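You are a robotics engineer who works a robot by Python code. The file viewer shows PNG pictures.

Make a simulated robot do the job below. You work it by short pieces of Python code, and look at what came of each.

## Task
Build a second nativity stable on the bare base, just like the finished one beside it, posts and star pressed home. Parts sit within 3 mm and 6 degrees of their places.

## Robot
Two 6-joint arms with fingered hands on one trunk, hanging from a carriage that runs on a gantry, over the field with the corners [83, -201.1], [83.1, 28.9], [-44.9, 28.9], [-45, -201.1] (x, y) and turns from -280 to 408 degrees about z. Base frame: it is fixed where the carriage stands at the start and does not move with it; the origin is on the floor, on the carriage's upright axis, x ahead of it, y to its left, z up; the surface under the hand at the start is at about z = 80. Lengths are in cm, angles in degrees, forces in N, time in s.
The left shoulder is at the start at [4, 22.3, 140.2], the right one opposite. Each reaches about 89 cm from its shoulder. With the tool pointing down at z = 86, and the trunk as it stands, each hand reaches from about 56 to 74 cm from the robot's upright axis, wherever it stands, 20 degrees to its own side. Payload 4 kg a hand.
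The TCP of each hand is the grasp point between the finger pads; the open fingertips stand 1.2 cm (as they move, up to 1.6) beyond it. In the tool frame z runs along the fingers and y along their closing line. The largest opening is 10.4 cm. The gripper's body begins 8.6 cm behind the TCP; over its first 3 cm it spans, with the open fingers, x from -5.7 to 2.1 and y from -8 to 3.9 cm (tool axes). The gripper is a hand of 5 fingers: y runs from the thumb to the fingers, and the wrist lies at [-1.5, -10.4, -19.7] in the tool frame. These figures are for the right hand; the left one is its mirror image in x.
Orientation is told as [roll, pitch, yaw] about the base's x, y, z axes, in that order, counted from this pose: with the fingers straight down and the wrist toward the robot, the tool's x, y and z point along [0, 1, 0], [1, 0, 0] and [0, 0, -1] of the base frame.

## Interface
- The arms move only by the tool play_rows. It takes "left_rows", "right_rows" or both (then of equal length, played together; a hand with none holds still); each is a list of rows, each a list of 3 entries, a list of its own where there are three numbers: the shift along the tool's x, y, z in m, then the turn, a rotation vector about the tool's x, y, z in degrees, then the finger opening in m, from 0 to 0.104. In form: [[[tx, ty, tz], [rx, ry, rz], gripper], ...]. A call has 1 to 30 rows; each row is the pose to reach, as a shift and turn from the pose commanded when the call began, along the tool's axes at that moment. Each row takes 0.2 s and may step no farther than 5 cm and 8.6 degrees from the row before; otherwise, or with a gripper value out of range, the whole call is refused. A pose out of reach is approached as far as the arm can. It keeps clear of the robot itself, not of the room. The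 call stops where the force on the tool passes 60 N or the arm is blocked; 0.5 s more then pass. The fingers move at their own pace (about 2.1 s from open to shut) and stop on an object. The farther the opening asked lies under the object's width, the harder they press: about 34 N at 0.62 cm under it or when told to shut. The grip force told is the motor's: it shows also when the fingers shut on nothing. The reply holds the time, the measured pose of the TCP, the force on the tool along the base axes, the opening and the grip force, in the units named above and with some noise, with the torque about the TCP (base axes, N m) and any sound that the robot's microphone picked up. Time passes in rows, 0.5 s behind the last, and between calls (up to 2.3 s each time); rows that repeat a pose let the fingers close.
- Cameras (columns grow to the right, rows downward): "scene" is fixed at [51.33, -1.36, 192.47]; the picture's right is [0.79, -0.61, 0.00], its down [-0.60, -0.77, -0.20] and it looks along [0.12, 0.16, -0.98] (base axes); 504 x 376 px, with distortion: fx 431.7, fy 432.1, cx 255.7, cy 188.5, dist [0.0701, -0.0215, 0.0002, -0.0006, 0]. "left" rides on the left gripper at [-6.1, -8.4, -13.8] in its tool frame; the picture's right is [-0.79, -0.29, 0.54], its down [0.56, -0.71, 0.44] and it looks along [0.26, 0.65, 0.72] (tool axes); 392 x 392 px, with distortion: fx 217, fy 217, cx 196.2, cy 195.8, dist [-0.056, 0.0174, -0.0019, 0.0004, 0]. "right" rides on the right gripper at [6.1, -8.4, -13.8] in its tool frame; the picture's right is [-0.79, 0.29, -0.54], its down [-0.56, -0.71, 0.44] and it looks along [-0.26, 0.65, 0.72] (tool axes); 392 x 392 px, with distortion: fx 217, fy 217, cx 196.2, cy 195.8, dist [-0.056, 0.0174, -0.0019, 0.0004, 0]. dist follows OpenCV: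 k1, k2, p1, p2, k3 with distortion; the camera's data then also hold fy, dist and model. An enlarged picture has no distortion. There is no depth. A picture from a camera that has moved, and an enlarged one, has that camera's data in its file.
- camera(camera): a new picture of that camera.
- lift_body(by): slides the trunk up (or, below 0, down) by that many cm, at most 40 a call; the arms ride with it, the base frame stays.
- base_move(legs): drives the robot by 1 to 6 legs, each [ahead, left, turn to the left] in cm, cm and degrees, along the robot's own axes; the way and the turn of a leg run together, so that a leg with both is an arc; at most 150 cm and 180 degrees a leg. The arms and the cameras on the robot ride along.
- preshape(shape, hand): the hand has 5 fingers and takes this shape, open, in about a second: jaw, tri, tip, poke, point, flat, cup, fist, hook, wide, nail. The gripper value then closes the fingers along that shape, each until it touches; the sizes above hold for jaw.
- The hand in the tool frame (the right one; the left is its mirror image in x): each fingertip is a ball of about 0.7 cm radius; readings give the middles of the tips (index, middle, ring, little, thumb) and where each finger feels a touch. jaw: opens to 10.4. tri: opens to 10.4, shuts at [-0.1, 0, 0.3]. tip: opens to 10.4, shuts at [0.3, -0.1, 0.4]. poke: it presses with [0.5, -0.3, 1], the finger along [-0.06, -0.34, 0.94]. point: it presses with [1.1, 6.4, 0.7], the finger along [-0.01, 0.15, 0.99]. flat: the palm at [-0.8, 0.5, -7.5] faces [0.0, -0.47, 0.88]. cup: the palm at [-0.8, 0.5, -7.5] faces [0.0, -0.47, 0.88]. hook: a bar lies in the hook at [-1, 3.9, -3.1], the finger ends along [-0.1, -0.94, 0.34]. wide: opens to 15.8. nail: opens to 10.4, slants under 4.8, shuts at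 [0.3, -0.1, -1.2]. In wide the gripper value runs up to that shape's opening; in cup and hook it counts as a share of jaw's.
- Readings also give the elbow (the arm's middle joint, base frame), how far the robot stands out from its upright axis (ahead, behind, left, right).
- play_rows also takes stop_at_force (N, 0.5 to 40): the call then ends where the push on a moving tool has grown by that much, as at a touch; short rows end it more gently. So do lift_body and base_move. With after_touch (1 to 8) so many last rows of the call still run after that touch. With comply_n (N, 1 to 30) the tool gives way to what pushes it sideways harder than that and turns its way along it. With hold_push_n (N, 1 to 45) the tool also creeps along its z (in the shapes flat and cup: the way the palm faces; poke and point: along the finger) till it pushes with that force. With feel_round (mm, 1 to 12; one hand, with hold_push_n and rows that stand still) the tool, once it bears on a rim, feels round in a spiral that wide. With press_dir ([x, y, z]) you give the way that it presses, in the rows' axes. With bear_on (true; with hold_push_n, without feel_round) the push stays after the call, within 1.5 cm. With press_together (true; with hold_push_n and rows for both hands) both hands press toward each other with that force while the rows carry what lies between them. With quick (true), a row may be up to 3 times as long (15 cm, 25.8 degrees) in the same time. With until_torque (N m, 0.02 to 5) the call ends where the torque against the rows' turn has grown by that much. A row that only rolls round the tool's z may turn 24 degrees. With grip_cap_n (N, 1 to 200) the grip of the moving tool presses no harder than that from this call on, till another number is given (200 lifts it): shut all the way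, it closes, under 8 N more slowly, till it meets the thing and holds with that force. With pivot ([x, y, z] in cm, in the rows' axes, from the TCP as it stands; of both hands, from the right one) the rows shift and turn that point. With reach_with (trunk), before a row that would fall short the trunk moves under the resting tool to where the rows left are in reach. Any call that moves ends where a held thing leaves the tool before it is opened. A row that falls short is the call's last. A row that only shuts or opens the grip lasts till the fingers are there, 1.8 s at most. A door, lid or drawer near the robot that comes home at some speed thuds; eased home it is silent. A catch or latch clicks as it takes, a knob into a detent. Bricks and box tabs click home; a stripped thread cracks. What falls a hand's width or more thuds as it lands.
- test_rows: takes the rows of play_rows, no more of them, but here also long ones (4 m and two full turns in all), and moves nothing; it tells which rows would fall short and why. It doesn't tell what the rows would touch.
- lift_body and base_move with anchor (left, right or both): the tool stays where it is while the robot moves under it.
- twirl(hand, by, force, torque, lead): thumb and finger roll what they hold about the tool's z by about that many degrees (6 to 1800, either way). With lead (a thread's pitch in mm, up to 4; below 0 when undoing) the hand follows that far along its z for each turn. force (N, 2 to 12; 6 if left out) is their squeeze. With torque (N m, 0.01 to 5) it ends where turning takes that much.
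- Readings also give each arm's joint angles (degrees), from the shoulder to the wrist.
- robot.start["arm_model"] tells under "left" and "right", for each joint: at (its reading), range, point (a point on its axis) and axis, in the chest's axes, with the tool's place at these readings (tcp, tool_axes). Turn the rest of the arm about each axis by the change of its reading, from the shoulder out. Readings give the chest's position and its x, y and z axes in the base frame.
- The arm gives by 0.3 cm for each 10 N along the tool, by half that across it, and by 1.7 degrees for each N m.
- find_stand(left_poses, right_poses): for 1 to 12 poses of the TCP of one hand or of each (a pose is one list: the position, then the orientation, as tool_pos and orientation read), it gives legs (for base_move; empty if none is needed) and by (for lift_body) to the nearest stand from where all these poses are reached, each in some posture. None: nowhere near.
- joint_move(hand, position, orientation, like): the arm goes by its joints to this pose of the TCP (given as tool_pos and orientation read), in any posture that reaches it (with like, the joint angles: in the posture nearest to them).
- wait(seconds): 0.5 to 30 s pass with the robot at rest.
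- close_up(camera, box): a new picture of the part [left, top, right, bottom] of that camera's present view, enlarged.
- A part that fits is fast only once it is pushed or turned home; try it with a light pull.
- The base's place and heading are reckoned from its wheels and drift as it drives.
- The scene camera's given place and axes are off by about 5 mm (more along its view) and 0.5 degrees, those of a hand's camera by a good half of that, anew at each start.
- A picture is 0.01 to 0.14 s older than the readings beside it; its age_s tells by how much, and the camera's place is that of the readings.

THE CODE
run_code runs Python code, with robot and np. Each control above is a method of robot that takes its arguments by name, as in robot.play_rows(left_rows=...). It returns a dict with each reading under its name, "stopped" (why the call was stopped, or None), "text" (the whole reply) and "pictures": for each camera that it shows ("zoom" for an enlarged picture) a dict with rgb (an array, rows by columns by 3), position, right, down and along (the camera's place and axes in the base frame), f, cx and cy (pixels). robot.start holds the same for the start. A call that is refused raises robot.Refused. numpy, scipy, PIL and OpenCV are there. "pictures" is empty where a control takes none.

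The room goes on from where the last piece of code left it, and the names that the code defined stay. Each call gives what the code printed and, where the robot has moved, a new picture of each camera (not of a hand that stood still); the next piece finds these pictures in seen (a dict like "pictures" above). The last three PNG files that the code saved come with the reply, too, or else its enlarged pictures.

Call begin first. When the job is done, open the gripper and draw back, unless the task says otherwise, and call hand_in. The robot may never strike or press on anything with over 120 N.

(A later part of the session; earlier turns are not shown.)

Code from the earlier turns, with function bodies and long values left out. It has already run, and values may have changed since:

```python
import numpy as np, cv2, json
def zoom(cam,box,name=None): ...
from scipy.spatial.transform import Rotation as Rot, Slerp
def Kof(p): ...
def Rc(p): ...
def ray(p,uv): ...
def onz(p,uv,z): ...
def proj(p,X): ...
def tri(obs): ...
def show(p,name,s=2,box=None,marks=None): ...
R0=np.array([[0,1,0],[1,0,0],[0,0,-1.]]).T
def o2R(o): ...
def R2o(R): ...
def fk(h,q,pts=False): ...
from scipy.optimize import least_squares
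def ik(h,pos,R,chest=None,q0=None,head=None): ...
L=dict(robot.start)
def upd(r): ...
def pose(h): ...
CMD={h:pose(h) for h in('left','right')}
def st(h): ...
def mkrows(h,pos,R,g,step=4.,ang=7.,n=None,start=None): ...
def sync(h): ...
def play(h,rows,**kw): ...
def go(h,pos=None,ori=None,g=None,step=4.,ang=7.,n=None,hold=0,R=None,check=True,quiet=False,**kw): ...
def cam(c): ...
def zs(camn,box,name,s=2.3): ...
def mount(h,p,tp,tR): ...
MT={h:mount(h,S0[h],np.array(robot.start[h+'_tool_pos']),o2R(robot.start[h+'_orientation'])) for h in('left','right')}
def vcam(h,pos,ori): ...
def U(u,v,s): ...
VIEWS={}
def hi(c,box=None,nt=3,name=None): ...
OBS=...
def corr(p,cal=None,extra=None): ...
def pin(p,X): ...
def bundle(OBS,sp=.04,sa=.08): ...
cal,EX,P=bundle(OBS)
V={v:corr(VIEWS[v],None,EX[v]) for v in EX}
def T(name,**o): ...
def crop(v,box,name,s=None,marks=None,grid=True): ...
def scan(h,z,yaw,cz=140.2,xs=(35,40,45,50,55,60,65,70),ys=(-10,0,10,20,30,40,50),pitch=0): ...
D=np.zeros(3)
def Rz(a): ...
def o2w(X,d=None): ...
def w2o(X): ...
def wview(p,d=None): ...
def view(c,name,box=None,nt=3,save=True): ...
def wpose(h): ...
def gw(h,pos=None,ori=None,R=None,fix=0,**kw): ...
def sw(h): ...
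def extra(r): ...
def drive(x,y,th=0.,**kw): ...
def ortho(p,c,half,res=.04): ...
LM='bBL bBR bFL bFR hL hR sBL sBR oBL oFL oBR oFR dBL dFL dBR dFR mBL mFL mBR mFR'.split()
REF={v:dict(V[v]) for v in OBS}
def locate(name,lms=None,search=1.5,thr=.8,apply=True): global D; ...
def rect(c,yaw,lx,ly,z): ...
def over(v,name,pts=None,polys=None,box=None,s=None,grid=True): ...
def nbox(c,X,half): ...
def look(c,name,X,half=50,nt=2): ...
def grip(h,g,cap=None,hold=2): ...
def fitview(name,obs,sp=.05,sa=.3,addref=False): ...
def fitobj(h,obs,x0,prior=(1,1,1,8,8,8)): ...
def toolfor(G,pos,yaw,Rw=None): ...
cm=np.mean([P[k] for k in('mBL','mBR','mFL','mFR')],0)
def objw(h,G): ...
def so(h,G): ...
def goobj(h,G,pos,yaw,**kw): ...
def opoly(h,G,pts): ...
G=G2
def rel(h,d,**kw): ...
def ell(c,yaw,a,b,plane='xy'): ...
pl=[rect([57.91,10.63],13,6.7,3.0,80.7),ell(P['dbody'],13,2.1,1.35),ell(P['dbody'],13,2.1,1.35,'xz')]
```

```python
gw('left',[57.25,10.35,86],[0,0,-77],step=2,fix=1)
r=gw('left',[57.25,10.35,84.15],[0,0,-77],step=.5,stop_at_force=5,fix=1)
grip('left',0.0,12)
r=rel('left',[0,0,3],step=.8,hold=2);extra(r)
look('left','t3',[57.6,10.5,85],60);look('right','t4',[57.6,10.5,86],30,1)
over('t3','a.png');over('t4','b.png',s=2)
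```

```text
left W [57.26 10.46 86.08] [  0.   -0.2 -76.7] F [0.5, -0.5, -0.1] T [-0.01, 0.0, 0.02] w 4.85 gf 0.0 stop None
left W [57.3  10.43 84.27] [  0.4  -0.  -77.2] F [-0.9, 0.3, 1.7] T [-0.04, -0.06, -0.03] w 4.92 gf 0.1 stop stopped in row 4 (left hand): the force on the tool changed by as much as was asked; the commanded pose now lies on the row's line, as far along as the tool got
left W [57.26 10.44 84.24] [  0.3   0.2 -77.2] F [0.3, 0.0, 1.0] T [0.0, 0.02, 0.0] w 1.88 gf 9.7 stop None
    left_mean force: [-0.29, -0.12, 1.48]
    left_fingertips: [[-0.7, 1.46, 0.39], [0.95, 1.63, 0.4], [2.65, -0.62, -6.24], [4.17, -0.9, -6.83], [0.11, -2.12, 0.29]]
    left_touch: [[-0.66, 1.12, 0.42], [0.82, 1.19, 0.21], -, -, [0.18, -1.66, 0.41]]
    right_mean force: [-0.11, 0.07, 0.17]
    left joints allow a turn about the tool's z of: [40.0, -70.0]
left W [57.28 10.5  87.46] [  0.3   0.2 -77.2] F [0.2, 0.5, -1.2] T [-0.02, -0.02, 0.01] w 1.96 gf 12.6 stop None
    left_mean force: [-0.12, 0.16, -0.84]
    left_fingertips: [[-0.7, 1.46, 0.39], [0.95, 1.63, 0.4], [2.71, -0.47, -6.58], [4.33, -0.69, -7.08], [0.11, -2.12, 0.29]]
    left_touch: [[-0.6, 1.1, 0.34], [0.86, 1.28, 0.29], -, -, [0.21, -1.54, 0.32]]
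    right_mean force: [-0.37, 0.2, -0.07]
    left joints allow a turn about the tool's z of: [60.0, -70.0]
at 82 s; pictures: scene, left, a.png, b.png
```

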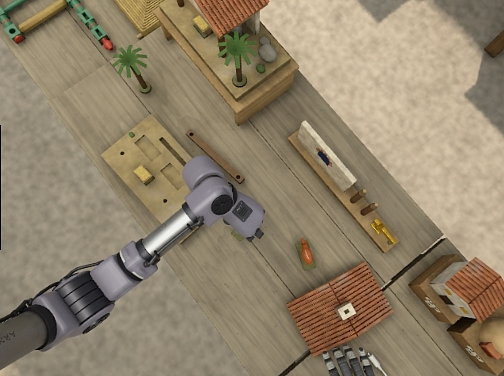

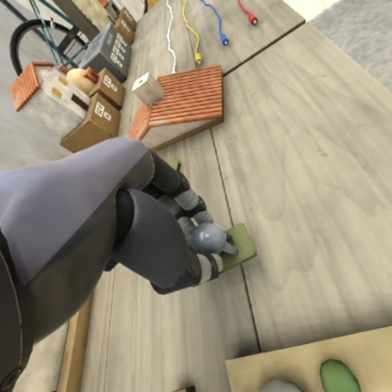

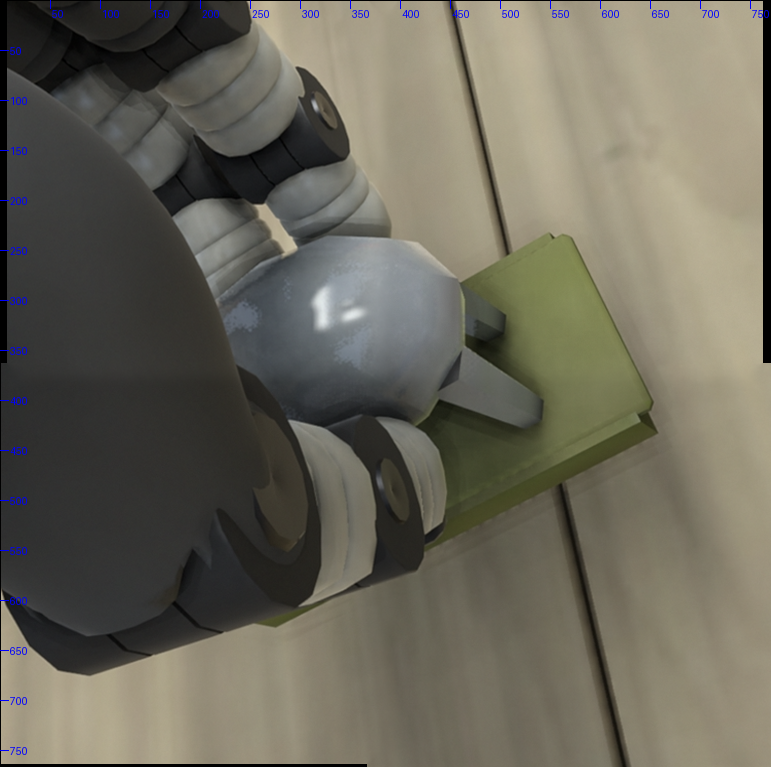

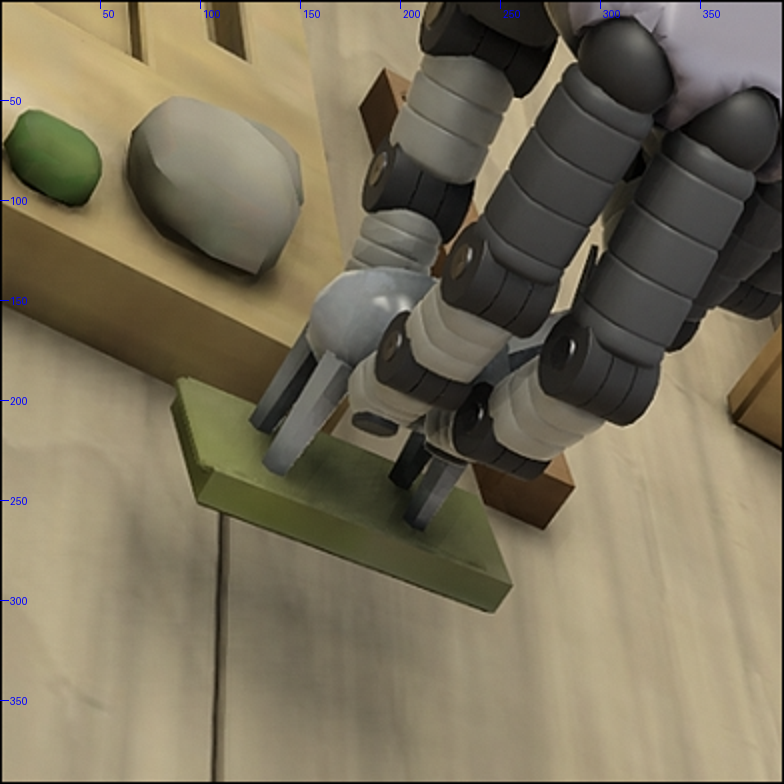

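```python
rel('left',[0,0,7],step=2)
gw('left',[54,20,95],[0,0,-40],step=2,ang=5)
drive(2,7)
cd=np.mean([P[k] for k in('dBL','dBR','dFL','dFR')],0);print(cd)
gw('left',[51.7,32.0,92],[0,0,4.3],step=2,ang=5)
gw('left',[51.7,32.0,88.0],[0,0,4.3],step=1,hold=1);print(L['left_fingertips'])
view('left','t5',[150,170,392,392],3,save=False); locate('t5')
look('left','t7',[cd[0],cd[1]-1,83],45);look('right','t8',[cd[0],cd[1],84.5],32,2)
over('t7','a.png',pts=[P[k] for k in LM]);over('t8','b.png',pts=[P[k] for k in LM])
```

```text
left W [57.24 10.38 94.31] [  0.4   0.2 -77.2] F [-0.2, -0.1, -0.9] T [-0.02, 0.02, 0.0] w 1.96 gf 11.2 stop None
left W [54.1  19.91 95.24] [ -0.5  -0.1 -40. ] F [-0.1, 0.1, -0.4] T [0.01, -0.01, -0.02] w 1.96 gf 11.7 stop None
drive [1.9, 6.69, 0.1] [1.95, 7.1, 140.26] [1.0, 0.0015, 0.0] None
[51.66 32.65 82.03]
left W [51.7  31.95 91.98] [-0.1  0.3  4.2] F [-0.1, 0.2, -1.1] T [0.04, 0.02, 0.02] w 1.96 gf 11.5 stop None
left W [51.85 32.   88.03] [ 0.3 -0.2  4.5] F [0.7, -0.3, -0.5] T [0.01, 0.02, -0.01] w 1.85 gf 12.1 stop None
[[-0.7, 1.46, 0.39], [0.95, 1.63, 0.4], [2.71, -0.47, -6.58], [4.33, -0.69, -7.08], [0.11, -1.98, 0.25]]
locate t5 D [-0.05  0.09  0.11] hR:0.06 dFL:0.06 dBR:0.02 dFR:0.02 mBR:0.04 mFR:0.10
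at 91 s; pictures: scene, right, left, a.png, b.png
```

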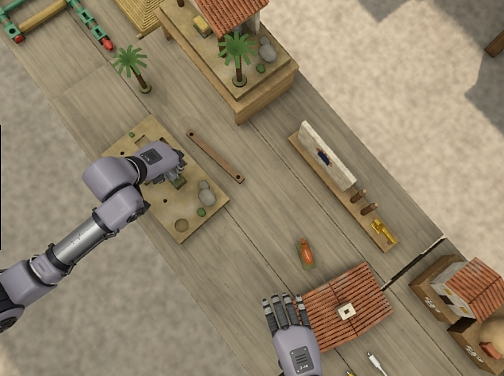

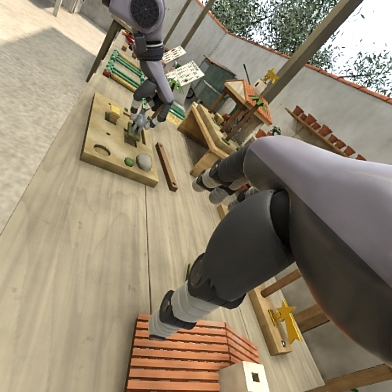

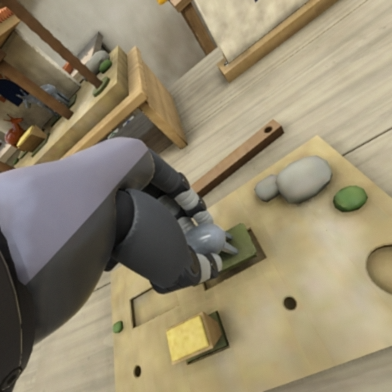

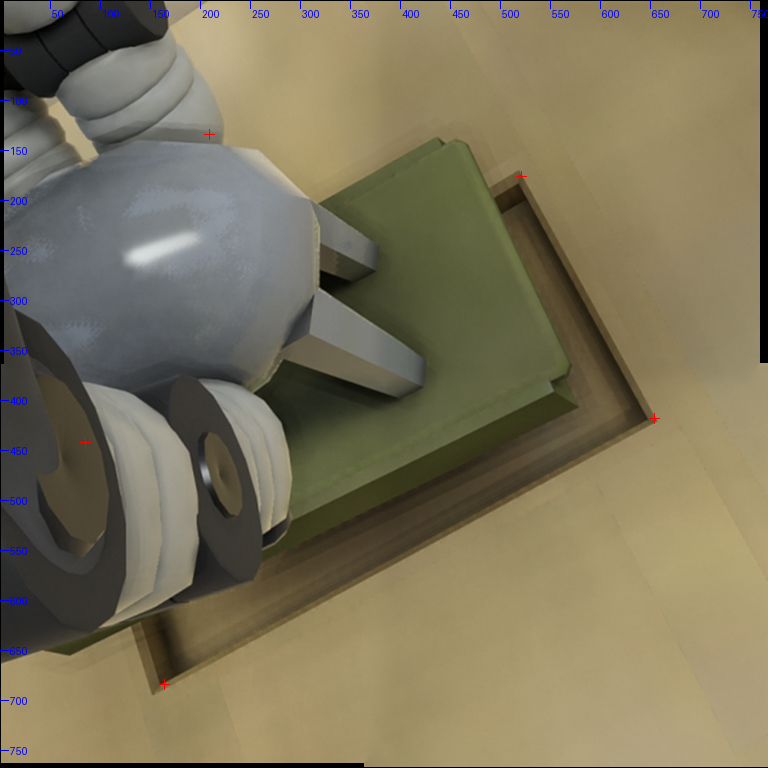

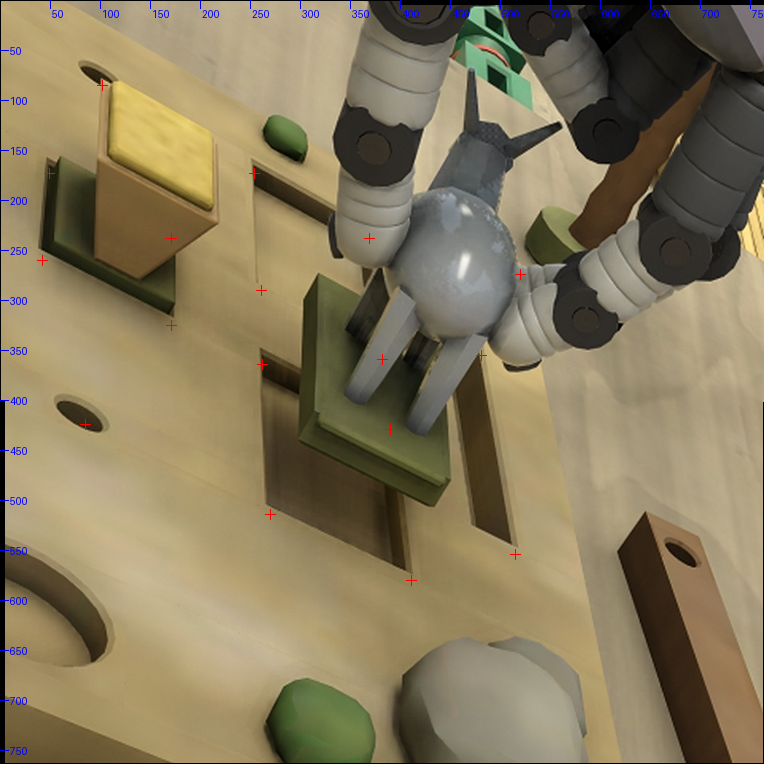

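```python
# ideal outer corners of the recesses, in the base's own frame
BO=np.array([(P['hL'][0]+P['hR'][0])/2,(P['hL'][1]+P['hR'][1])/2,82.02]); YB=4.3
def B(u,v,z=0.): return BO+Rz(YB)@np.array([u,v,z])
def toB(X): return (np.array(X)-BO)@Rz(YB)
print(toB([onz(V['t7'],uv,82.02) for uv in[(521,170),(657,421),(153,694)]]))
print({k:toB(P[k]) for k in LM+['pr']})
def corners(pre,u,v,lu,lv):
    for n,a,b in(('BL',1,1),('BR',1,-1),('FL',-1,1),('FR',-1,-1)): P[pre+n]=B(u+a*lu/2,v+b*lv/2)
corners('D',5.78,-5.2,3.5,7.2);corners('O',5.78,5.2,3.5,7.2);corners('M',.39,0,3.2,4.8);corners('S',9.98,0,1.25,10.25)
fitview('t8',dict(DFL=(260,348),DFR=(266,505),DBR=(412,573),hR=(81,414),OFL=(252,159),MFR=(39,248),MBR=(174,316),SBR=(517,546)))
fitview('t7',dict(DBR=(521,170),DFR=(657,421),DFL=(153,694)),sp=.1,sa=.1)
def plate(l,w,t):
    return dict(TLb=[-l/2,w/2,0],TRb=[-l/2,-w/2,0],HLb=[l/2,w/2,0],HRb=[l/2,-w/2,0],TLt=[-l/2,w/2,t],TRt=[-l/2,-w/2,t],HLt=[l/2,w/2,t],HRt=[l/2,-w/2,t])
for l,w in((6.8,3.1),(6.8,3.2),(6.7,3.0)):
    m=plate(l,w,.72)
    ob=[('t7',m['TLb'],(578,407)),('t7',m['HLb'],(72,655)),('t7',[m['TLt'],m['HLt']],(300,505)),('t7',[m['TLt'],m['HLt']],(548,383)),('t7',[m['TRt'],m['HRt']],(320,203)),('t7',[m['TRt'],m['HRt']],(437,138)),('t7',[m['TRt'],m['TLt']],(468,145)),('t7',[m['TRt'],m['TLt']],(571,366)),
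    ('t8',m['TLb'],(299,440)),('t8',m['TRb'],(434,507)),('t8',m['HLt'],(318,274)),('t8',m['HLb'],(304,299)),('t8',m['TRt'],(450,480))]
    G=fitobj('left',ob,(np.array([.6,0,4.2]),R0.T@Rz(90)))
```

```text
[[ 7.58 -8.72  0.  ]
 [ 4.07 -8.7   0.  ]
 [ 4.07 -1.59  0.  ]]
{'bBL': array([12.53, 11.99, -0.04]), 'bBR': array([ 12.46, -19.51,   0.06]), 'bFL': array([-4.47, 11.98,  0.03]), 'bFR': array([ -4.52, -19.57,   0.13]), 'hL': array([-0.  ,  8.59,  0.08]), 'hR': array([ 0.  , -8.59,  0.05]), 'sBL': array([10.56,  5.02, -0.01]), 'sBR': array([10.51, -5.09,  0.04]), 'oBL': array([ 7.49,  8.65, -0.04]), 'oFL': array([ 4.15,  8.66, -0.04]), 'oBR': array([ 7.43,  1.7 , -0.  ]), 'oFR': array([4.11, 1.67, 0.11]), 'dBL': array([ 7.47, -1.71, -0.06]), 'dFL': array([ 4.12, -1.76, -0.05]), 'dBR': array([ 7.46, -8.7 ,  0.08]), 'dFR': array([ 4.08, -8.69,  0.05]), 'mBL': array([ 1.88,  2.29, -0.04]), 'mFL': array([-1.09,  2.26, -0.02]), 'mBR': array([ 1.87, -2.29,  0.02]), 'mFR': array([-1.1 , -2.27,  0.01]), 'pr': array([ -1.05, -16.31,   0.08])}
fitview t8 [ 0.02 -0.02 -0.   -0.19  0.02 -0.14] rms 2.0
fitview t7 [-0.07 -0.1   0.1  -0.02  0.01  0.01] rms 1.4
fit res(cm) [ 0.04 -0.13  0.05 -0.08  0.06  0.02  0.05  0.03 -0.22 -0.21  0.09  0.
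  0.01 -0.02  0.01 -0.01  0.01 -0.01  0.    0.03] sd [0.06 0.02 0.03 0.76 0.31 0.24]
in tool [ 0.61 -0.02  4.35] world [51.64 32.74 83.68] [-0.77  0.18 91.87]
fit res(cm) [ 0.05 -0.04  0.03 -0.07  0.11  0.12  0.01  0.02 -0.21 -0.23  0.01 -0.02
  0.03  0.01  0.   -0.01  0.   -0.01  0.02  0.05] sd [0.06 0.02 0.03 0.9  0.37 0.24]
in tool [ 0.62 -0.    4.36] world [51.65 32.76 83.67] [-1.19  0.01 91.24]
fit res(cm) [ 0.06 -0.22  0.15 -0.12  0.03 -0.04  0.09  0.06 -0.2  -0.14  0.16  0.04
 -0.02 -0.05  0.01 -0.01  0.01 -0.01 -0.03 -0.01] sd [0.1  0.03 0.05 1.15 0.54 0.3 ]
in tool [ 0.52 -0.06  4.3 ] world [51.6  32.65 83.73] [-0.96 -0.24 92.6 ]
at 91 s; pictures: none, as the robot has not moved
```

```python
m=plate(6.85,3.1,.85)
ob=[('t7',m['TLb'],(578,407)),('t7',m['HLb'],(72,655)),('t7',[m['TLt'],m['HLt']],(300,505)),('t7',[m['TLt'],m['HLt']],(548,383)),('t7',[m['TRt'],m['HRt']],(320,203)),('t7',[m['TRt'],m['HRt']],(437,138)),
    ('t8',m['TLb'],(299,440)),('t8',m['TRb'],(434,507)),('t8',m['HLt'],(318,274)),('t8',m['HLb'],(304,299)),('t8',m['TRt'],(450,480))]
G=fitobj('left',ob,(np.array([.6,0,4.2]),R0.T@Rz(90)))
# the recess as this picture shows it, in the hand's own frame
c=(onz(wview(VIEWS['t7']),(521,170),82.02)+onz(wview(VIEWS['t7']),(153,694),82.02))/2;print(c,B(5.78,-5.2))
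cd=B(5.78,-5.2)
goobj('left',G,[cd[0],cd[1],82.35],YB+90,step=.5,hold=1,fix=2)
look('left','t7',[cd[0],cd[1]-1,82.5],45);look('right','t8',[cd[0],cd[1],83],20,1)
pl=[opoly('left',G,rect([0,0],0,6.85,3.1,0)),[P[k] for k in('DBL','DBR','DFR','DFL')]]
over('t7','a.png',polys=pl);over('t8','b.png',s=2)
```

```text
fit res(cm) [-0.01 -0.06 -0.   -0.02  0.04  0.    0.03  0.02  0.05  0.01 -0.05  0.01
  0.04 -0.07 -0.04  0.04  0.01 -0.05] sd [0.03 0.02 0.03 0.76 0.4  0.29]
in tool [ 0.71 -0.01  4.46] world [51.64 32.85 83.58] [-0.37  0.57 91.66]
[51.7  32.72 82.02] [51.66 32.67 82.02]
left W [51.51 31.9  86.94] [ 1.  -0.1  7.4] F [-0.4, -0.4, 0.2] T [0.0, 0.01, -0.01] w 1.85 gf 12.2 stop None
  obj [51.41 32.69 82.5 ] [-0.2 -0.1 94.4]
at 94 s; pictures: scene, left, a.png, b.png
```

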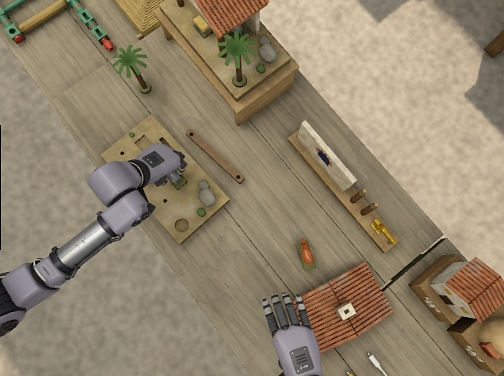

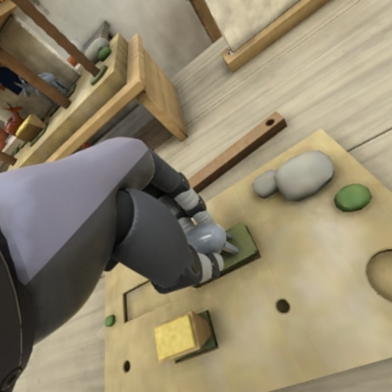

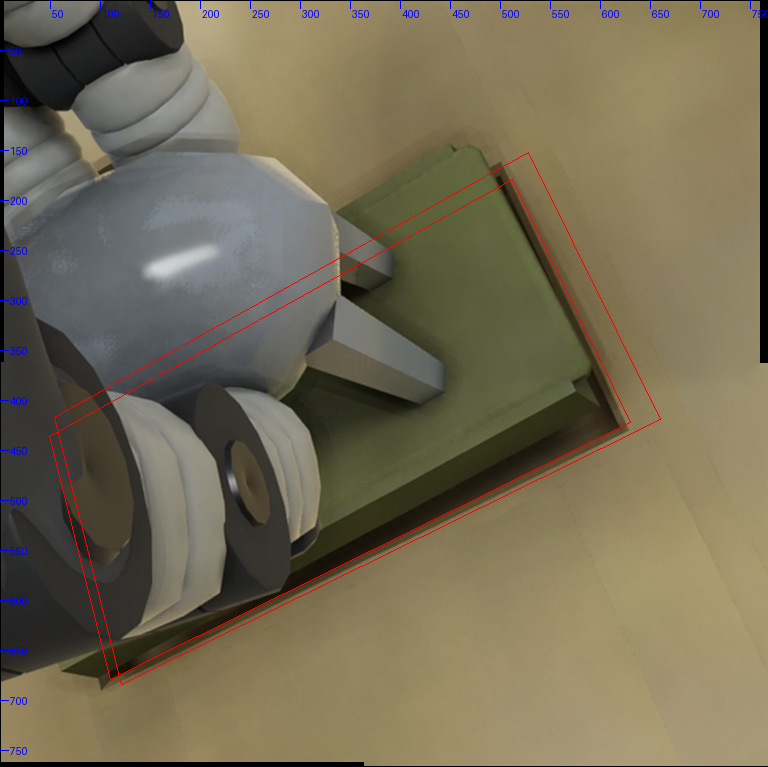

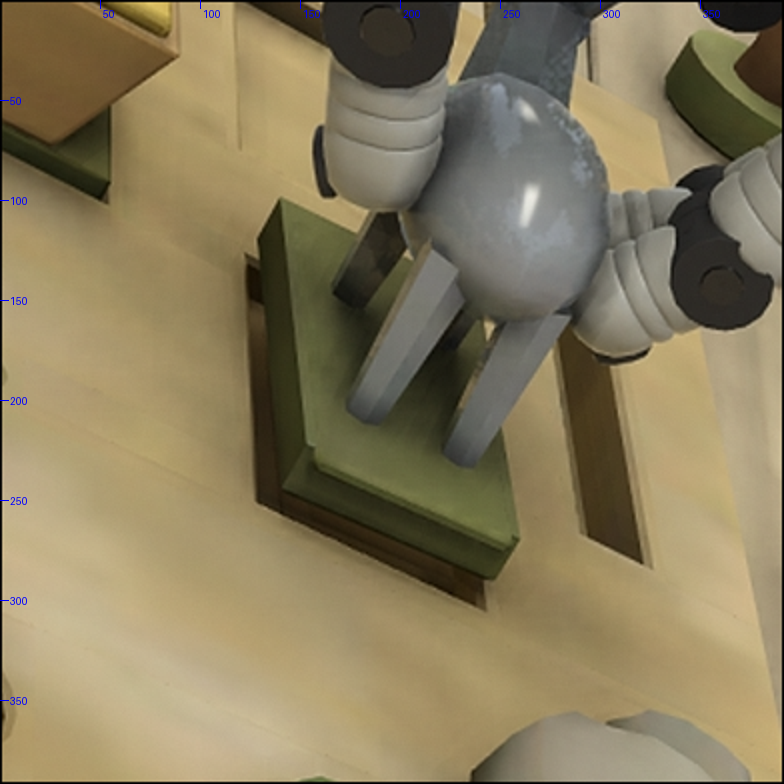

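```python
def fitview(name,obs,sp=.05,sa=.3,addref=False,also=()):
    p0=V[name]; X=np.array([P[k] for k in obs]); uv=np.array(list(obs.values()),float)
    def mk(x):
        R=Rc(p0); q=dict(p0); q['position']=p0['position']+x[:3]; q['right'],q['down'],q['along']=(R@Rot.from_rotvec(np.radians(x[3:])).as_matrix()).T; return q
    s=least_squares(lambda x:np.r_[(pin(mk(x),X)-uv).ravel()/1.5,x[:3]/sp,x[3:]/sa],np.zeros(6),loss='soft_l1')
    q=mk(s.x); h=p0['cam']
    if h!='scene':
        dR=Rc(q)@Rc(p0).T; tp,tR=p0['tw'][h]; new=(q['position']+dR@(tp-p0['position']),dR@tR)
        q['tw']=dict(p0['tw']); q['tw'][h]=new
        for o in also: V[o]['tw']=dict(V[o]['tw']); V[o]['tw'][h]=new
    V[name]=q; print('fitview',name,s.x,'rms',np.sqrt(((pin(q,X)-uv)**2).mean()).round(1))
    if addref: REF[name]=dict(q); OBS[name]=obs
def adopt(h,name):
    # make the world frame agree with the tool pose seen in this view
    global D,DZ
    tp,tR=V[name]['tw'][h]; p,R=wpose(h); print('adopt',tp-p)
    D=D+np.r_[(tp-p)[:2],0]
fitview('t8',dict(DFL=(122.5,126.5),DFR=(128,251),DBR=(243.5,305.5),SBR=(326,285),SFR=(290,267),MBR=(54,101)))
fitview('t7',dict(DBR=(499,162),DFR=(622,431),DFL=(101,690)),sp=.15,sa=.15,also=['t8'])
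adopt('left','t7')
ob=[('t7',m['TLb'],(600,412)),('t7',m['HLb'],(100,678)),('t7',[m['TLt'],m['HLt']],(322,527)),('t7',[m['TLt'],m['HLt']],(570,392)),('t7',[m['TRt'],m['HRt']],(337,211)),('t7',[m['TRt'],m['HRt']],(450,144)),
    ('t8',m['TLb'],(141,245)),('t8',m['TRb'],(247,290)),('t8',m['HLt'],(140.5,99.5)),('t8',m['HLb'],(129,120)),('t8',m['TRt'],(260,269))]
G=fitobj('left',ob,G);print(cd)
```

```text
fitview t8 [ 0.   -0.   -0.01 -0.2   0.04 -0.17] rms 1.3
fitview t7 [-0.08 -0.43  0.14 -0.03 -0.    0.05] rms 2.2
adopt [-0.08 -0.43  0.13]
fit res(cm) [-0.01 -0.09  0.   -0.05 -0.02 -0.03  0.05  0.04  0.02  0.03 -0.04 -0.01
  0.   -0.06 -0.02  0.02 -0.02 -0.07] sd [0.03 0.02 0.03 0.96 0.47 0.28]
in tool [1.02 0.32 4.69] world [51.61 32.61 82.27] [-2.43 -0.31 96.21]
[51.66 32.67 82.02]
at 94 s; pictures: none, as the robot has not moved
```

```python
print('last reading',L['left_tool_pos'],L['left_orientation'])
def toolfrom(p):
    h=p['cam']; R=Rc(p)@MT[h][1].T; return np.array(p['position'])-R@MT[h][0],R
tp,tR=toolfrom(VIEWS['t7']);print('from picture',tp,R2o(tR),VIEWS['t7']['spread'])
for i in range(3):
    r=upd(robot.wait(seconds=1)); p=zoom('left',[190,205,280,295]);p['cam']='left';tp,tR=toolfrom(p)
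    print(L['left_tool_pos'],L['left_orientation'],L['left_joint angles'],L['chest position'],'|',tp,R2o(tR),p['f'],p['cx'],p['cy'],'mount',mount('left',p,*pose('left'))[0])
    show(p,'w%d.png'%i,2)
```

```text
last reading [51.57, 31.81, 86.94] [1.0, -0.1, 7.3]
from picture [51.82 32.11 86.77] [ 0.93 -0.15  7.3 ] [0. 0. 0.]
[51.57, 31.8, 86.93] [1.0, -0.1, 7.3] [2.3, -6.4, 0.0, 92.8, -12.1, -58.5, 8.0] [1.94, 7.14, 140.26] | [51.82 32.1  86.77] [ 0.93 -0.14  7.3 ] 923.2 27.5 -39.3 mount [ -5.85  -8.16 -13.68]
[51.57, 31.8, 86.93] [1.0, -0.1, 7.3] [2.3, -6.4, 0.0, 92.8, -12.1, -58.5, 8.0] [1.94, 7.14, 140.26] | [51.82 32.11 86.77] [ 0.93 -0.14  7.3 ] 923.2 27.5 -39.3 mount [ -5.84  -8.16 -13.68]
[51.57, 31.8, 86.93] [1.0, -0.1, 7.3] [2.3, -6.4, 0.0, 92.8, -12.1, -58.5, 8.0] [1.94, 7.14, 140.26] | [51.82 32.1  86.77] [ 0.93 -0.14  7.29] 923.2 27.5 -39.3 mount [ -5.85  -8.16 -13.68]
at 97 s; pictures: scene, w0.png, w1.png, w2.png
```

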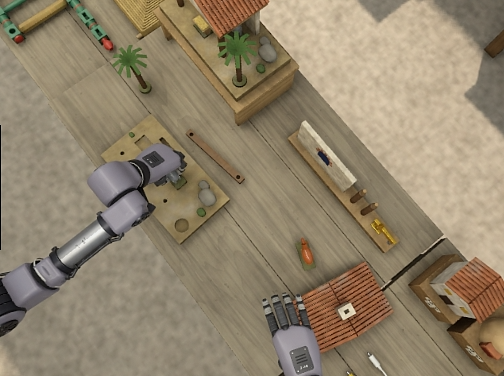

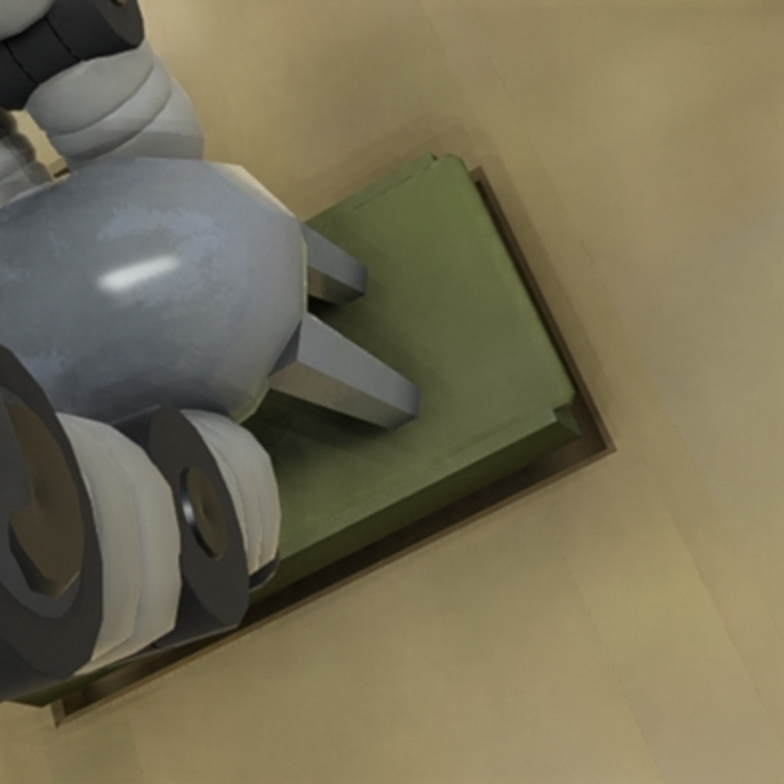

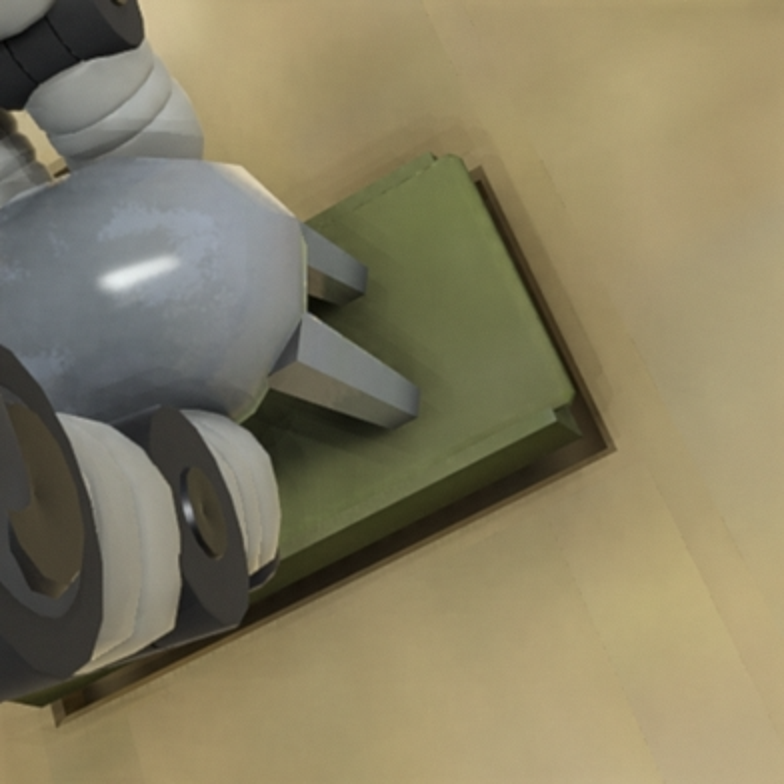

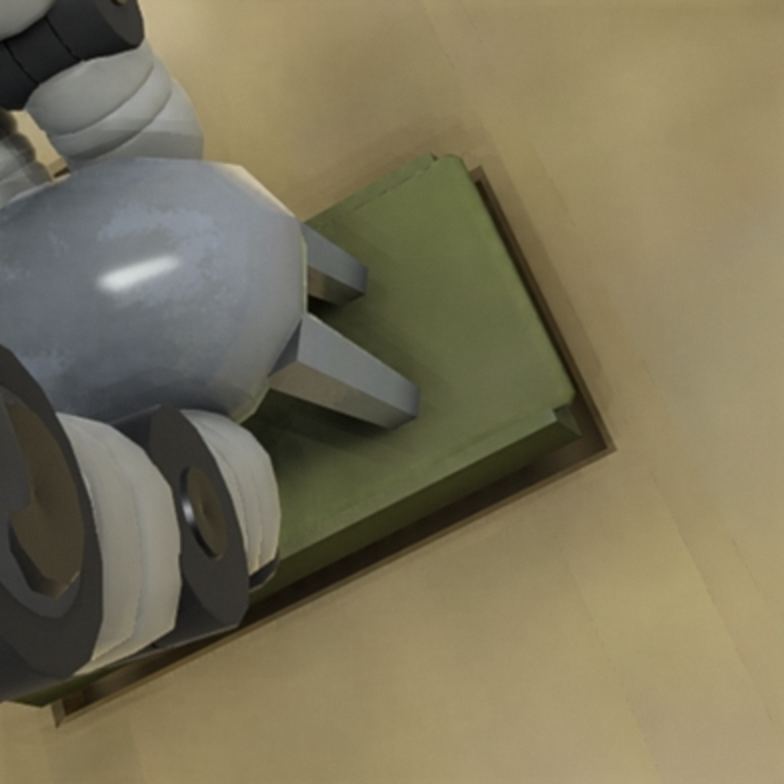

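```python
for k,p in VIEWS.items():
    if p['cam']=='scene': continue
    t,R=mount(p['cam'],p,*p['tool']); print(k,p['cam'],t,np.degrees(Rot.from_matrix(MT[p['cam']][1].T@R).as_rotvec()),p['tool'][0])
T_,R_=fk('left',L['left_joint angles']);print(np.array(L['chest axes']).T@T_+L['chest position'],L['left_tool_pos'],L['robot x, y, heading'])
```

```text
L1 left [ -6.08  -8.48 -13.84] [-0.06 -0.18  0.02] [ 51.93  41.85 105.97]
L2 left [ -6.06  -8.36 -13.68] [ 0.12 -0.06  0.12] [ 49.85  45.93 104.12]
L3 left [ -6.02  -8.38 -13.64] [0.02 0.03 0.04] [ 46.97  41.88 102.17]
L4 left [ -6.    -8.42 -13.83] [-0.01 -0.03  0.  ] [ 55.95  33.79 100.03]
L5 left [ -6.12  -8.39 -13.79] [-0.01 -0.23 -0.24] [ 57.7   22.05 104.05]
R1 right [  5.99  -8.31 -13.86] [-0.  0.  0.] [ 58.91 -19.77 104.59]
R3 right [  6.08  -8.42 -13.92] [ 0.09 -0.01 -0.04] [ 54.03 -23.96 103.89]
R4 right [  5.84  -8.55 -13.9 ] [-0.08 -0.04  0.18] [ 50.17 -23.81 102.93]
h1 right [  6.03  -8.2  -13.88] [-0.12 -0.12  0.14] [ 52.08 -26.21 105.89]
h2 left [ -6.09  -8.27 -13.93] [ 0.06 -0.12 -0.09] [ 49.79  36.03 105.85]
R5 right [  6.03  -8.2  -13.88] [-0.12 -0.12  0.14] [ 52.08 -26.21 105.89]
R6 right [  6.03  -8.2  -13.88] [-0.12 -0.12  0.14] [ 52.08 -26.21 105.89]
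R7 right [  6.03  -8.2  -13.88] [-0.12 -0.12  0.14] [ 52.08 -26.21 105.89]
t1 left [ -5.93  -8.33 -13.71] [0.09 0.02 0.02] [ 49.94  39.86 104.21]
t2 left [ -6.15  -8.46 -13.73] [-0.07 -0.14  0.09] [55.   19.99 97.82]
t3 left [ -6.07  -8.56 -13.59] [ 0.16 -0.12  0.07] [57.23 10.53 87.46]
t4 right [  6.07  -8.41 -13.84] [ 0.04 -0.14  0.  ] [ 53.05 -26.93  98.05]
t5 left [ -6.14  -8.38 -13.75] [-0.06 -0.05 -0.09] [51.75 32.02 88.03]
t6 right [  6.23  -8.32 -14.03] [ 0.04 -0.09  0.06] [ 48.04 -14.19  98.01]
t7 left [ -5.85  -8.16 -13.67] [ 0.06  0.02 -0.05] [51.57 31.81 86.94]
t8 right [  6.09  -8.55 -13.94] [ 0.13 -0.07  0.1 ] [ 49.89 -11.54  98.11]
[51.74 31.85 86.82] [51.57, 31.8, 86.93] [2.25, 7.09, 0.3]
at 97 s; pictures: none, as the robot has not moved
```

```python
def blob(p,uv,r):
    g=cv2.cvtColor(p['rgb'],cv2.COLOR_RGB2GRAY).astype(float); u,v=int(uv[0]),int(uv[1])
    sub=g[max(0,v-r):v+r,max(0,u-r):u+r]; th=(np.percentile(sub,3)+np.median(sub))/2
    n,lab,stt,cen=cv2.connectedComponentsWithStats((sub<th).astype(np.uint8)); k=1+stt[1:,4].argmax()
    return cen[k]+[max(0,u-r),max(0,v-r)]
def camfrom(p,tp,tR):
    q=dict(p);h=p['cam']; q['position']=tp+tR@MTN[h]; q['right'],q['down'],q['along']=(tR@MT[h][1]).T; return q
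MTN={h:np.mean([mount(h,p,*p['tool'])[0] for p in VIEWS.values() if p['cam']==h],0) for h in('left','right')};print(MTN)
sync('left');p0,Rq=CMD['left'];rows=[]
for d in ([0,0,1],[0,0,1.5],[.3,0,1.5],[.3,.3,1.5],[0,.3,1.5],[0,0,1.5],[0,0,2.5],[.1,0,2.5],[.2,0,2.5],[.2,.1,2.5],[.2,.2,2.5],[0,0,1.5],[0,0,1]):
    go('left',p0+np.array(d),R=Rq,n=1,hold=1,check=False,quiet=True)
    p=zoom('left',[255,265,325,335]);p['cam']='left'
    uv=blob(p,pin(wview(p),[P['hR']])[0],70)
    Tf,Rf=fk('left',L['left_joint angles']);CA=np.array(L['chest axes']).T
    rows.append(np.r_[[onz(wview(q),uv,82.0)[:2]-P['hR'][:2] for q in(p,camfrom(p,*pose('left')),camfrom(p,*CMD['left']),camfrom(p,CA@Tf+L['chest position'],CA@Rf))]].ravel())
    print(d,rows[-1],pose('left')[0]-CMD['left'][0],toolfrom(p)[0]-CMD['left'][0])
print(np.mean(rows,0),np.std(rows,0))
```

```text
{'left': array([ -6.05,  -8.38, -13.74]), 'right': array([  6.04,  -8.33, -13.9 ])}
[0, 0, 1] [-0.15 -0.22 -0.19 -0.27 -0.39 -0.29 -0.13 -0.26] [ 0.21  0.04 -0.09] [ 0.26  0.18 -0.11]
[0, 0, 1.5] [-0.16 -0.27 -0.16 -0.37 -0.38 -0.33 -0.12 -0.35] [ 0.23 -0.03 -0.06] [ 0.26  0.15 -0.12]
[0.3, 0, 1.5] [-0.17 -0.37 -0.11 -0.34 -0.35 -0.28 -0.12 -0.32] [ 0.26 -0.04 -0.14] [ 0.22  0.03 -0.23]
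[0.3, 0.3, 1.5] [-0.13 -0.38 -0.11 -0.2  -0.4  -0.25 -0.13 -0.31] [ 0.29  0.07 -0.02] [ 0.33  0.01 -0.24]
[0, 0.3, 1.5] [-0.14 -0.46 -0.08 -0.28 -0.42 -0.34 -0.05 -0.26] [ 0.35  0.09 -0.18] [ 0.33  0.02 -0.31]
[0, 0, 1.5] [-0.12 -0.4  -0.14 -0.19 -0.39 -0.37 -0.09 -0.3 ] [ 0.26  0.2  -0.06] [ 0.3   0.09 -0.17]
[0, 0, 2.5] [ 0.04 -0.35 -0.21 -0.41 -0.37 -0.31 -0.17 -0.32] [ 0.16 -0.08 -0.09] [ 0.44  0.08 -0.22]
[0.1, 0, 2.5] [-0.05 -0.3  -0.17 -0.29 -0.41 -0.34 -0.08 -0.27] [ 0.26  0.09 -0.21] [ 0.4   0.15 -0.15]
[0.2, 0, 2.5] [-0.16 -0.39 -0.02 -0.34 -0.37 -0.28 -0.07 -0.29] [ 0.36 -0.05 -0.08] [ 0.26  0.01 -0.22]
[0.2, 0.1, 2.5] [-0.06 -0.34 -0.13 -0.37 -0.36 -0.29 -0.12 -0.28] [ 0.24 -0.04 -0.17] [ 0.34  0.08 -0.16]
[0.2, 0.2, 2.5] [-0.18 -0.31 -0.1  -0.19 -0.33 -0.35 -0.08 -0.27] [ 0.23  0.16 -0.03] [ 0.18  0.16 -0.18]
[0, 0, 1.5] [-0.14 -0.32 -0.12 -0.17 -0.29 -0.25 -0.1  -0.28] [ 0.19  0.11 -0.17] [ 0.2   0.03 -0.19]
[0, 0, 1] [-0.13 -0.28 -0.05 -0.26 -0.31 -0.23 -0.13 -0.26] [ 0.27  0.   -0.13] [ 0.24  0.09 -0.27]
[-0.12 -0.34 -0.12 -0.28 -0.37 -0.3  -0.11 -0.29] [0.06 0.06 0.05 0.08 0.04 0.04 0.03 0.03]
at 105 s; pictures: scene, left, 400_zoom.png, 402_zoom.png, 404_zoom.png
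```

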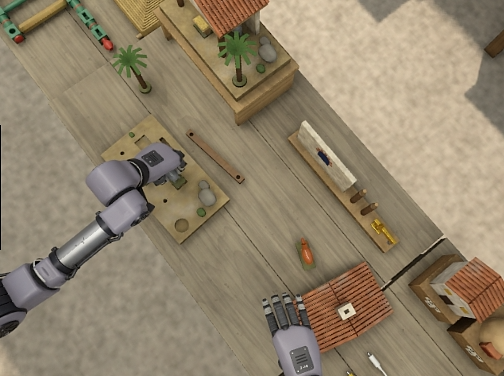

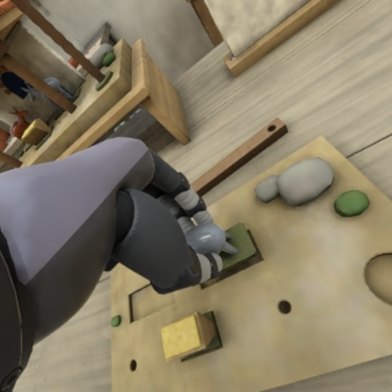

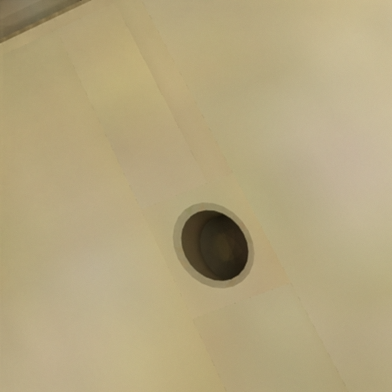

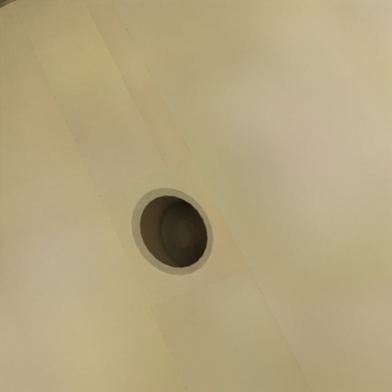

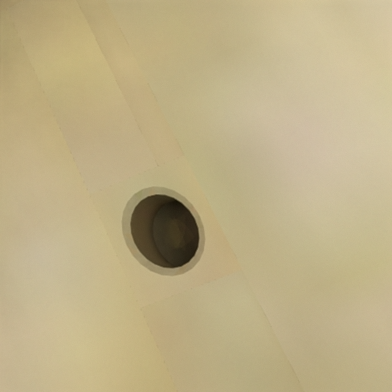

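```python
KF={h:dict(b=np.zeros(3),r=np.zeros(3),v=.3**2,last=None,key=None) for h in('left','right')}
def fkb(h):
    Tf,Rf=fk(h,L[h+'_joint angles']);CA=np.array(L['chest axes']).T
    u,s,vt=np.linalg.svd(CA@Rf)
    return CA@Tf+L['chest position'],u@vt
def kfupd(h,pm,Rm):
    k=KF[h];pf,Rf=fkb(h); g=k['v']/(k['v']+.085**2)
    k['b']+=g*(pm-pf-k['b']); k['r']+=g*(Rot.from_matrix(Rm@Rf.T).as_rotvec()-k['r']); k['v']*=1-g
def rawpose(h): return np.array(L[h+'_tool_pos'],float),o2R(L[h+'_orientation'])
def upd(r):
    for k,v in r.items():
        if k!='pictures': L[k]=v
    for h in KF:
        k=KF[h]; q=np.array(L[h+'_joint angles']); pm,Rm=rawpose(h)
        if k['last'] is not None:
            k['v']+=(.003*np.linalg.norm(q-k['last']))**2+1e-5
            if np.linalg.norm(pm-k['key'])<.03: k['last']=q; continue
        k['last']=q;k['key']=pm; kfupd(h,pm,Rm)
    return r
def pose(h):
    pf,Rf=fkb(h); return pf+KF[h]['b'],Rot.from_rotvec(KF[h]['r']).as_matrix()@Rf
MR={h:Rot.from_matrix([mount(h,p,*p['tool'])[1] for p in VIEWS.values() if p['cam']==h]).mean().as_matrix() for h in('left','right')}
MTN={'left':np.array([-6.07,-8.39,-13.77]),'right':np.array([6.07,-8.37,-13.85])}
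def restate(p):
    h=p['cam']
    if h=='scene': return p
    R=Rc(p)@MR[h].T; pm=np.array(p['position'])-R@MTN[h]
    if KF[h].get('pkey') is None or np.linalg.norm(KF[h]['pkey']-pm)>.03: KF[h]['pkey']=pm; kfupd(h,pm,R)
    tp,tR=pose(h); p['position']=tp+tR@MTN[h]; p['right'],p['down'],p['along']=(tR@MR[h]).T; p['tool']=(tp,tR); return p
def view(c,name,box=None,nt=3,save=False):
    p=restate(hi(c,box,nt,name=name if save else None)); VIEWS[name]=p; V[name]=wview(p); V[name]['tw']={h:wpose(h) for h in('left','right')}; return V[name]
upd(robot.wait(seconds=.5))
KF['left']['b']=np.array([.1,0,-.03]);KF['left']['v']=.04**2
D[:]=[-.05,.09,.1]
view('left','t5',[150,170,392,392],3); locate('t5')
look('left','t7',[cd[0],cd[1]-1,82.5],45);look('right','t8',[cd[0],cd[1],83],20,1)
over('t7','a.png',polys=[[P[k] for k in('DBL','DBR','DFR','DFL')]]);over('t8','b.png',s=2,pts=[P[k] for k in('DBL','DBR','DFR','DFL')]);sw('left');print(KF)
```

```text
locate t5 D [-0.18 -0.05  0.3 ] hR:0.05 dBR:0.01 dFR:0.04 mBR:0.01 mFR:0.04
left W [51.68 31.77 87.87] [ 1.  -0.1  7.6] F [-0.2, 0.4, -1.2] T [0.03, -0.02, -0.02] w 1.96 gf 12.4 stop None
{'left': {'b': array([ 0.07,  0.  , -0.06]), 'r': array([ 0.,  0., -0.]), 'v': 0.001309915014164306, 'last': array([  2.4,  -6.7,   0. ,  94.7, -12.2, -60.3,   7.5]), 'key': array([51.83, 31.81, 87.82]), 'pkey': array([51.75, 31.82, 87.73])}, 'right': {'b': array([-0.12,  0.01, -0.04]), 'r': array([ 0., -0., -0.]), 'v': 0.003473093871010816, 'last': array([  8.6,  17.3,   0. , 104.9,  68.6, -83.3, -57.6]), 'key': array([ 49.89, -11.54,  98.11]), 'pkey': array([ 49.8 , -11.68,  98.16])}}
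at 105 s; pictures: scene, a.png, b.png
```

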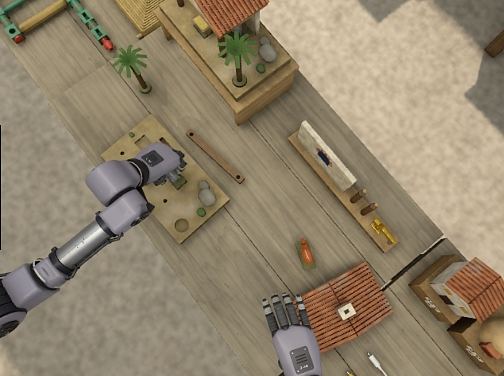

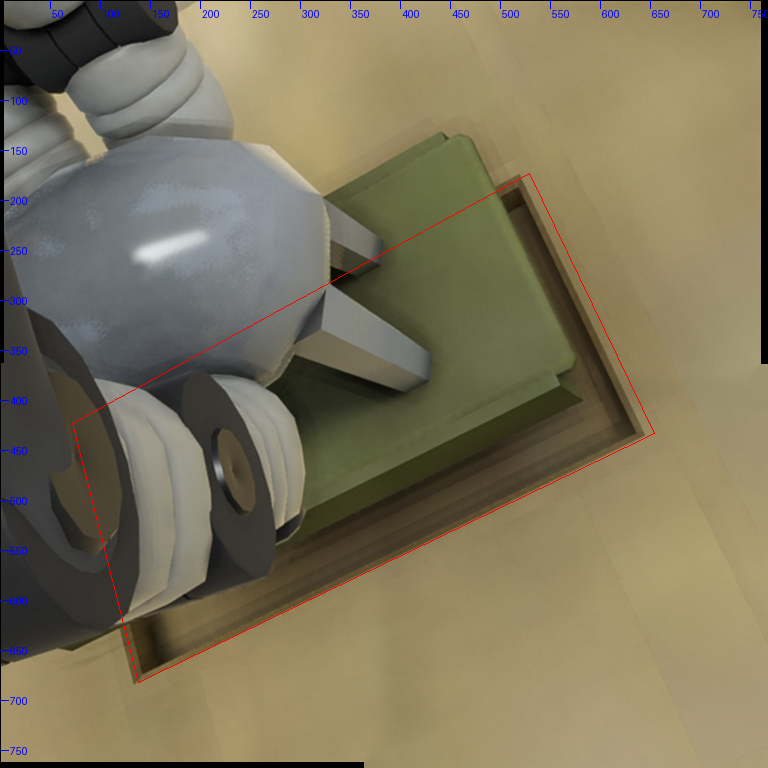

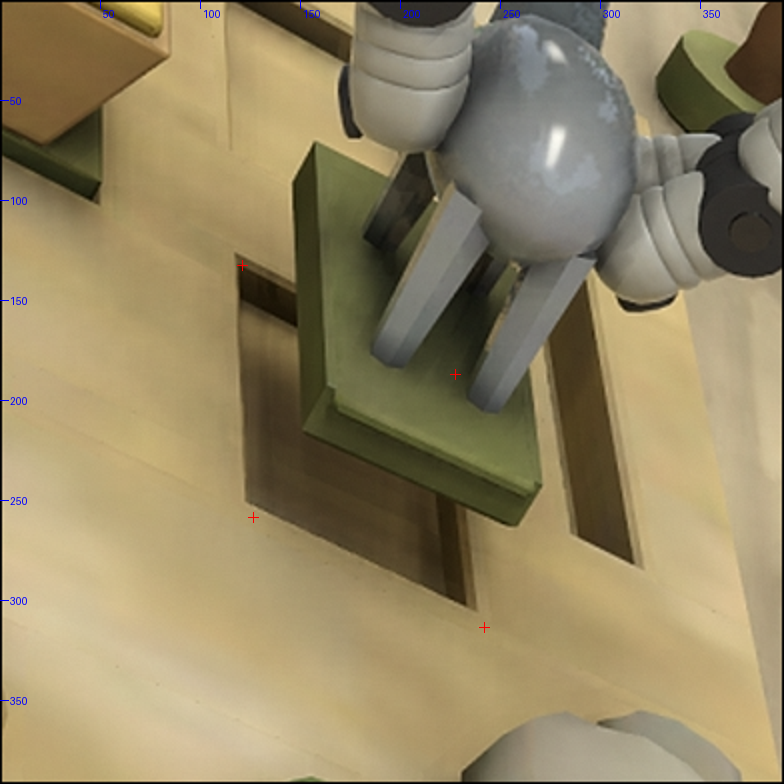

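```python
corners('D',5.78,-5.2,3.5,7.12);corners('O',5.78,5.2,3.5,7.12);corners('M',.39,0,3.15,4.72)
fitview('t8',dict(DFL=(117,126),DFR=(122,251),DBR=(239,305.5),SBR=(321.5,285),SFR=(286,267),MBR=(49.5,101)))
fitview('t7',dict(DBR=(519,175),DFR=(646,436),DFL=(135,684)),sp=.08,sa=.1,also=['t8'])
adopt('left','t7')
ob=[('t7',m['TLb'],(583,400)),('t7',m['HLb'],(73,651)),('t7',[m['TLt'],m['HLt']],(305,509)),('t7',[m['TLt'],m['HLt']],(555,373)),('t7',[m['TRt'],m['HRt']],(325,197)),('t7',[m['TRt'],m['HRt']],(442,131)),
    ('t8',m['TLb'],(151.5,215)),('t8',m['TRb'],(258,263)),('t8',m['HLt'],(157.5,71)),('t8',m['HLb'],(146.5,91)),('t8',m['TRt'],(271,242))]
G=fitobj('left',ob,(np.array([.7,0,4.4]),R0.T@Rz(87)));print(cd)
goobj('left',G,[cd[0],cd[1],82.4],YB+90,step=.5,hold=1,fix=1)
r=goobj('left',G,[cd[0],cd[1],81.2],YB+90,step=.12,stop_at_force=4)
look('left','t7',[cd[0],cd[1]-1,82.5],45);look('right','t8',[cd[0],cd[1],83],20,1)
over('t7','a.png');over('t8','b.png',s=2)
```

```text
fitview t8 [ 0.    0.01 -0.01 -0.17  0.1  -0.05] rms 0.9
fitview t7 [ 0.01 -0.04 -0.06  0.02  0.05  0.04] rms 0.9
adopt [ 0.01 -0.05 -0.07]
fit res(cm) [-0.01 -0.06  0.   -0.   -0.04  0.05  0.02  0.02  0.05  0.02 -0.04  0.01
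  0.03 -0.06 -0.04  0.04  0.   -0.05] sd [0.03 0.02 0.03 0.88 0.44 0.27]
in tool [0.92 0.11 4.39] world [51.67 32.71 83.5 ] [-1.47 -1.14 94.92]
[51.66 32.67 82.02]
left W [51.82 31.81 86.86] [-0.   1.7  7.1] F [0.9, 0.5, -0.1] T [-0.03, 0.01, 0.03] w 1.96 gf 12.5 stop None
  obj [51.69 32.72 82.47] [ 0.3 -0.1 94.4]
left W [51.84 31.73 86.23] [-0.3  1.3  7.1] F [-1.0, 0.8, -0.1] T [0.03, -0.01, 0.04] w 1.94 gf 12.0 stop stopped in row 9 (left hand): the force on the tool changed by as much as was asked; the commanded pose now lies on the row's line, as far along as the tool got
  obj [51.74 32.61 81.83] [-0.2  0.2 94.4]
at 109 s; pictures: scene, left, a.png, b.png
```

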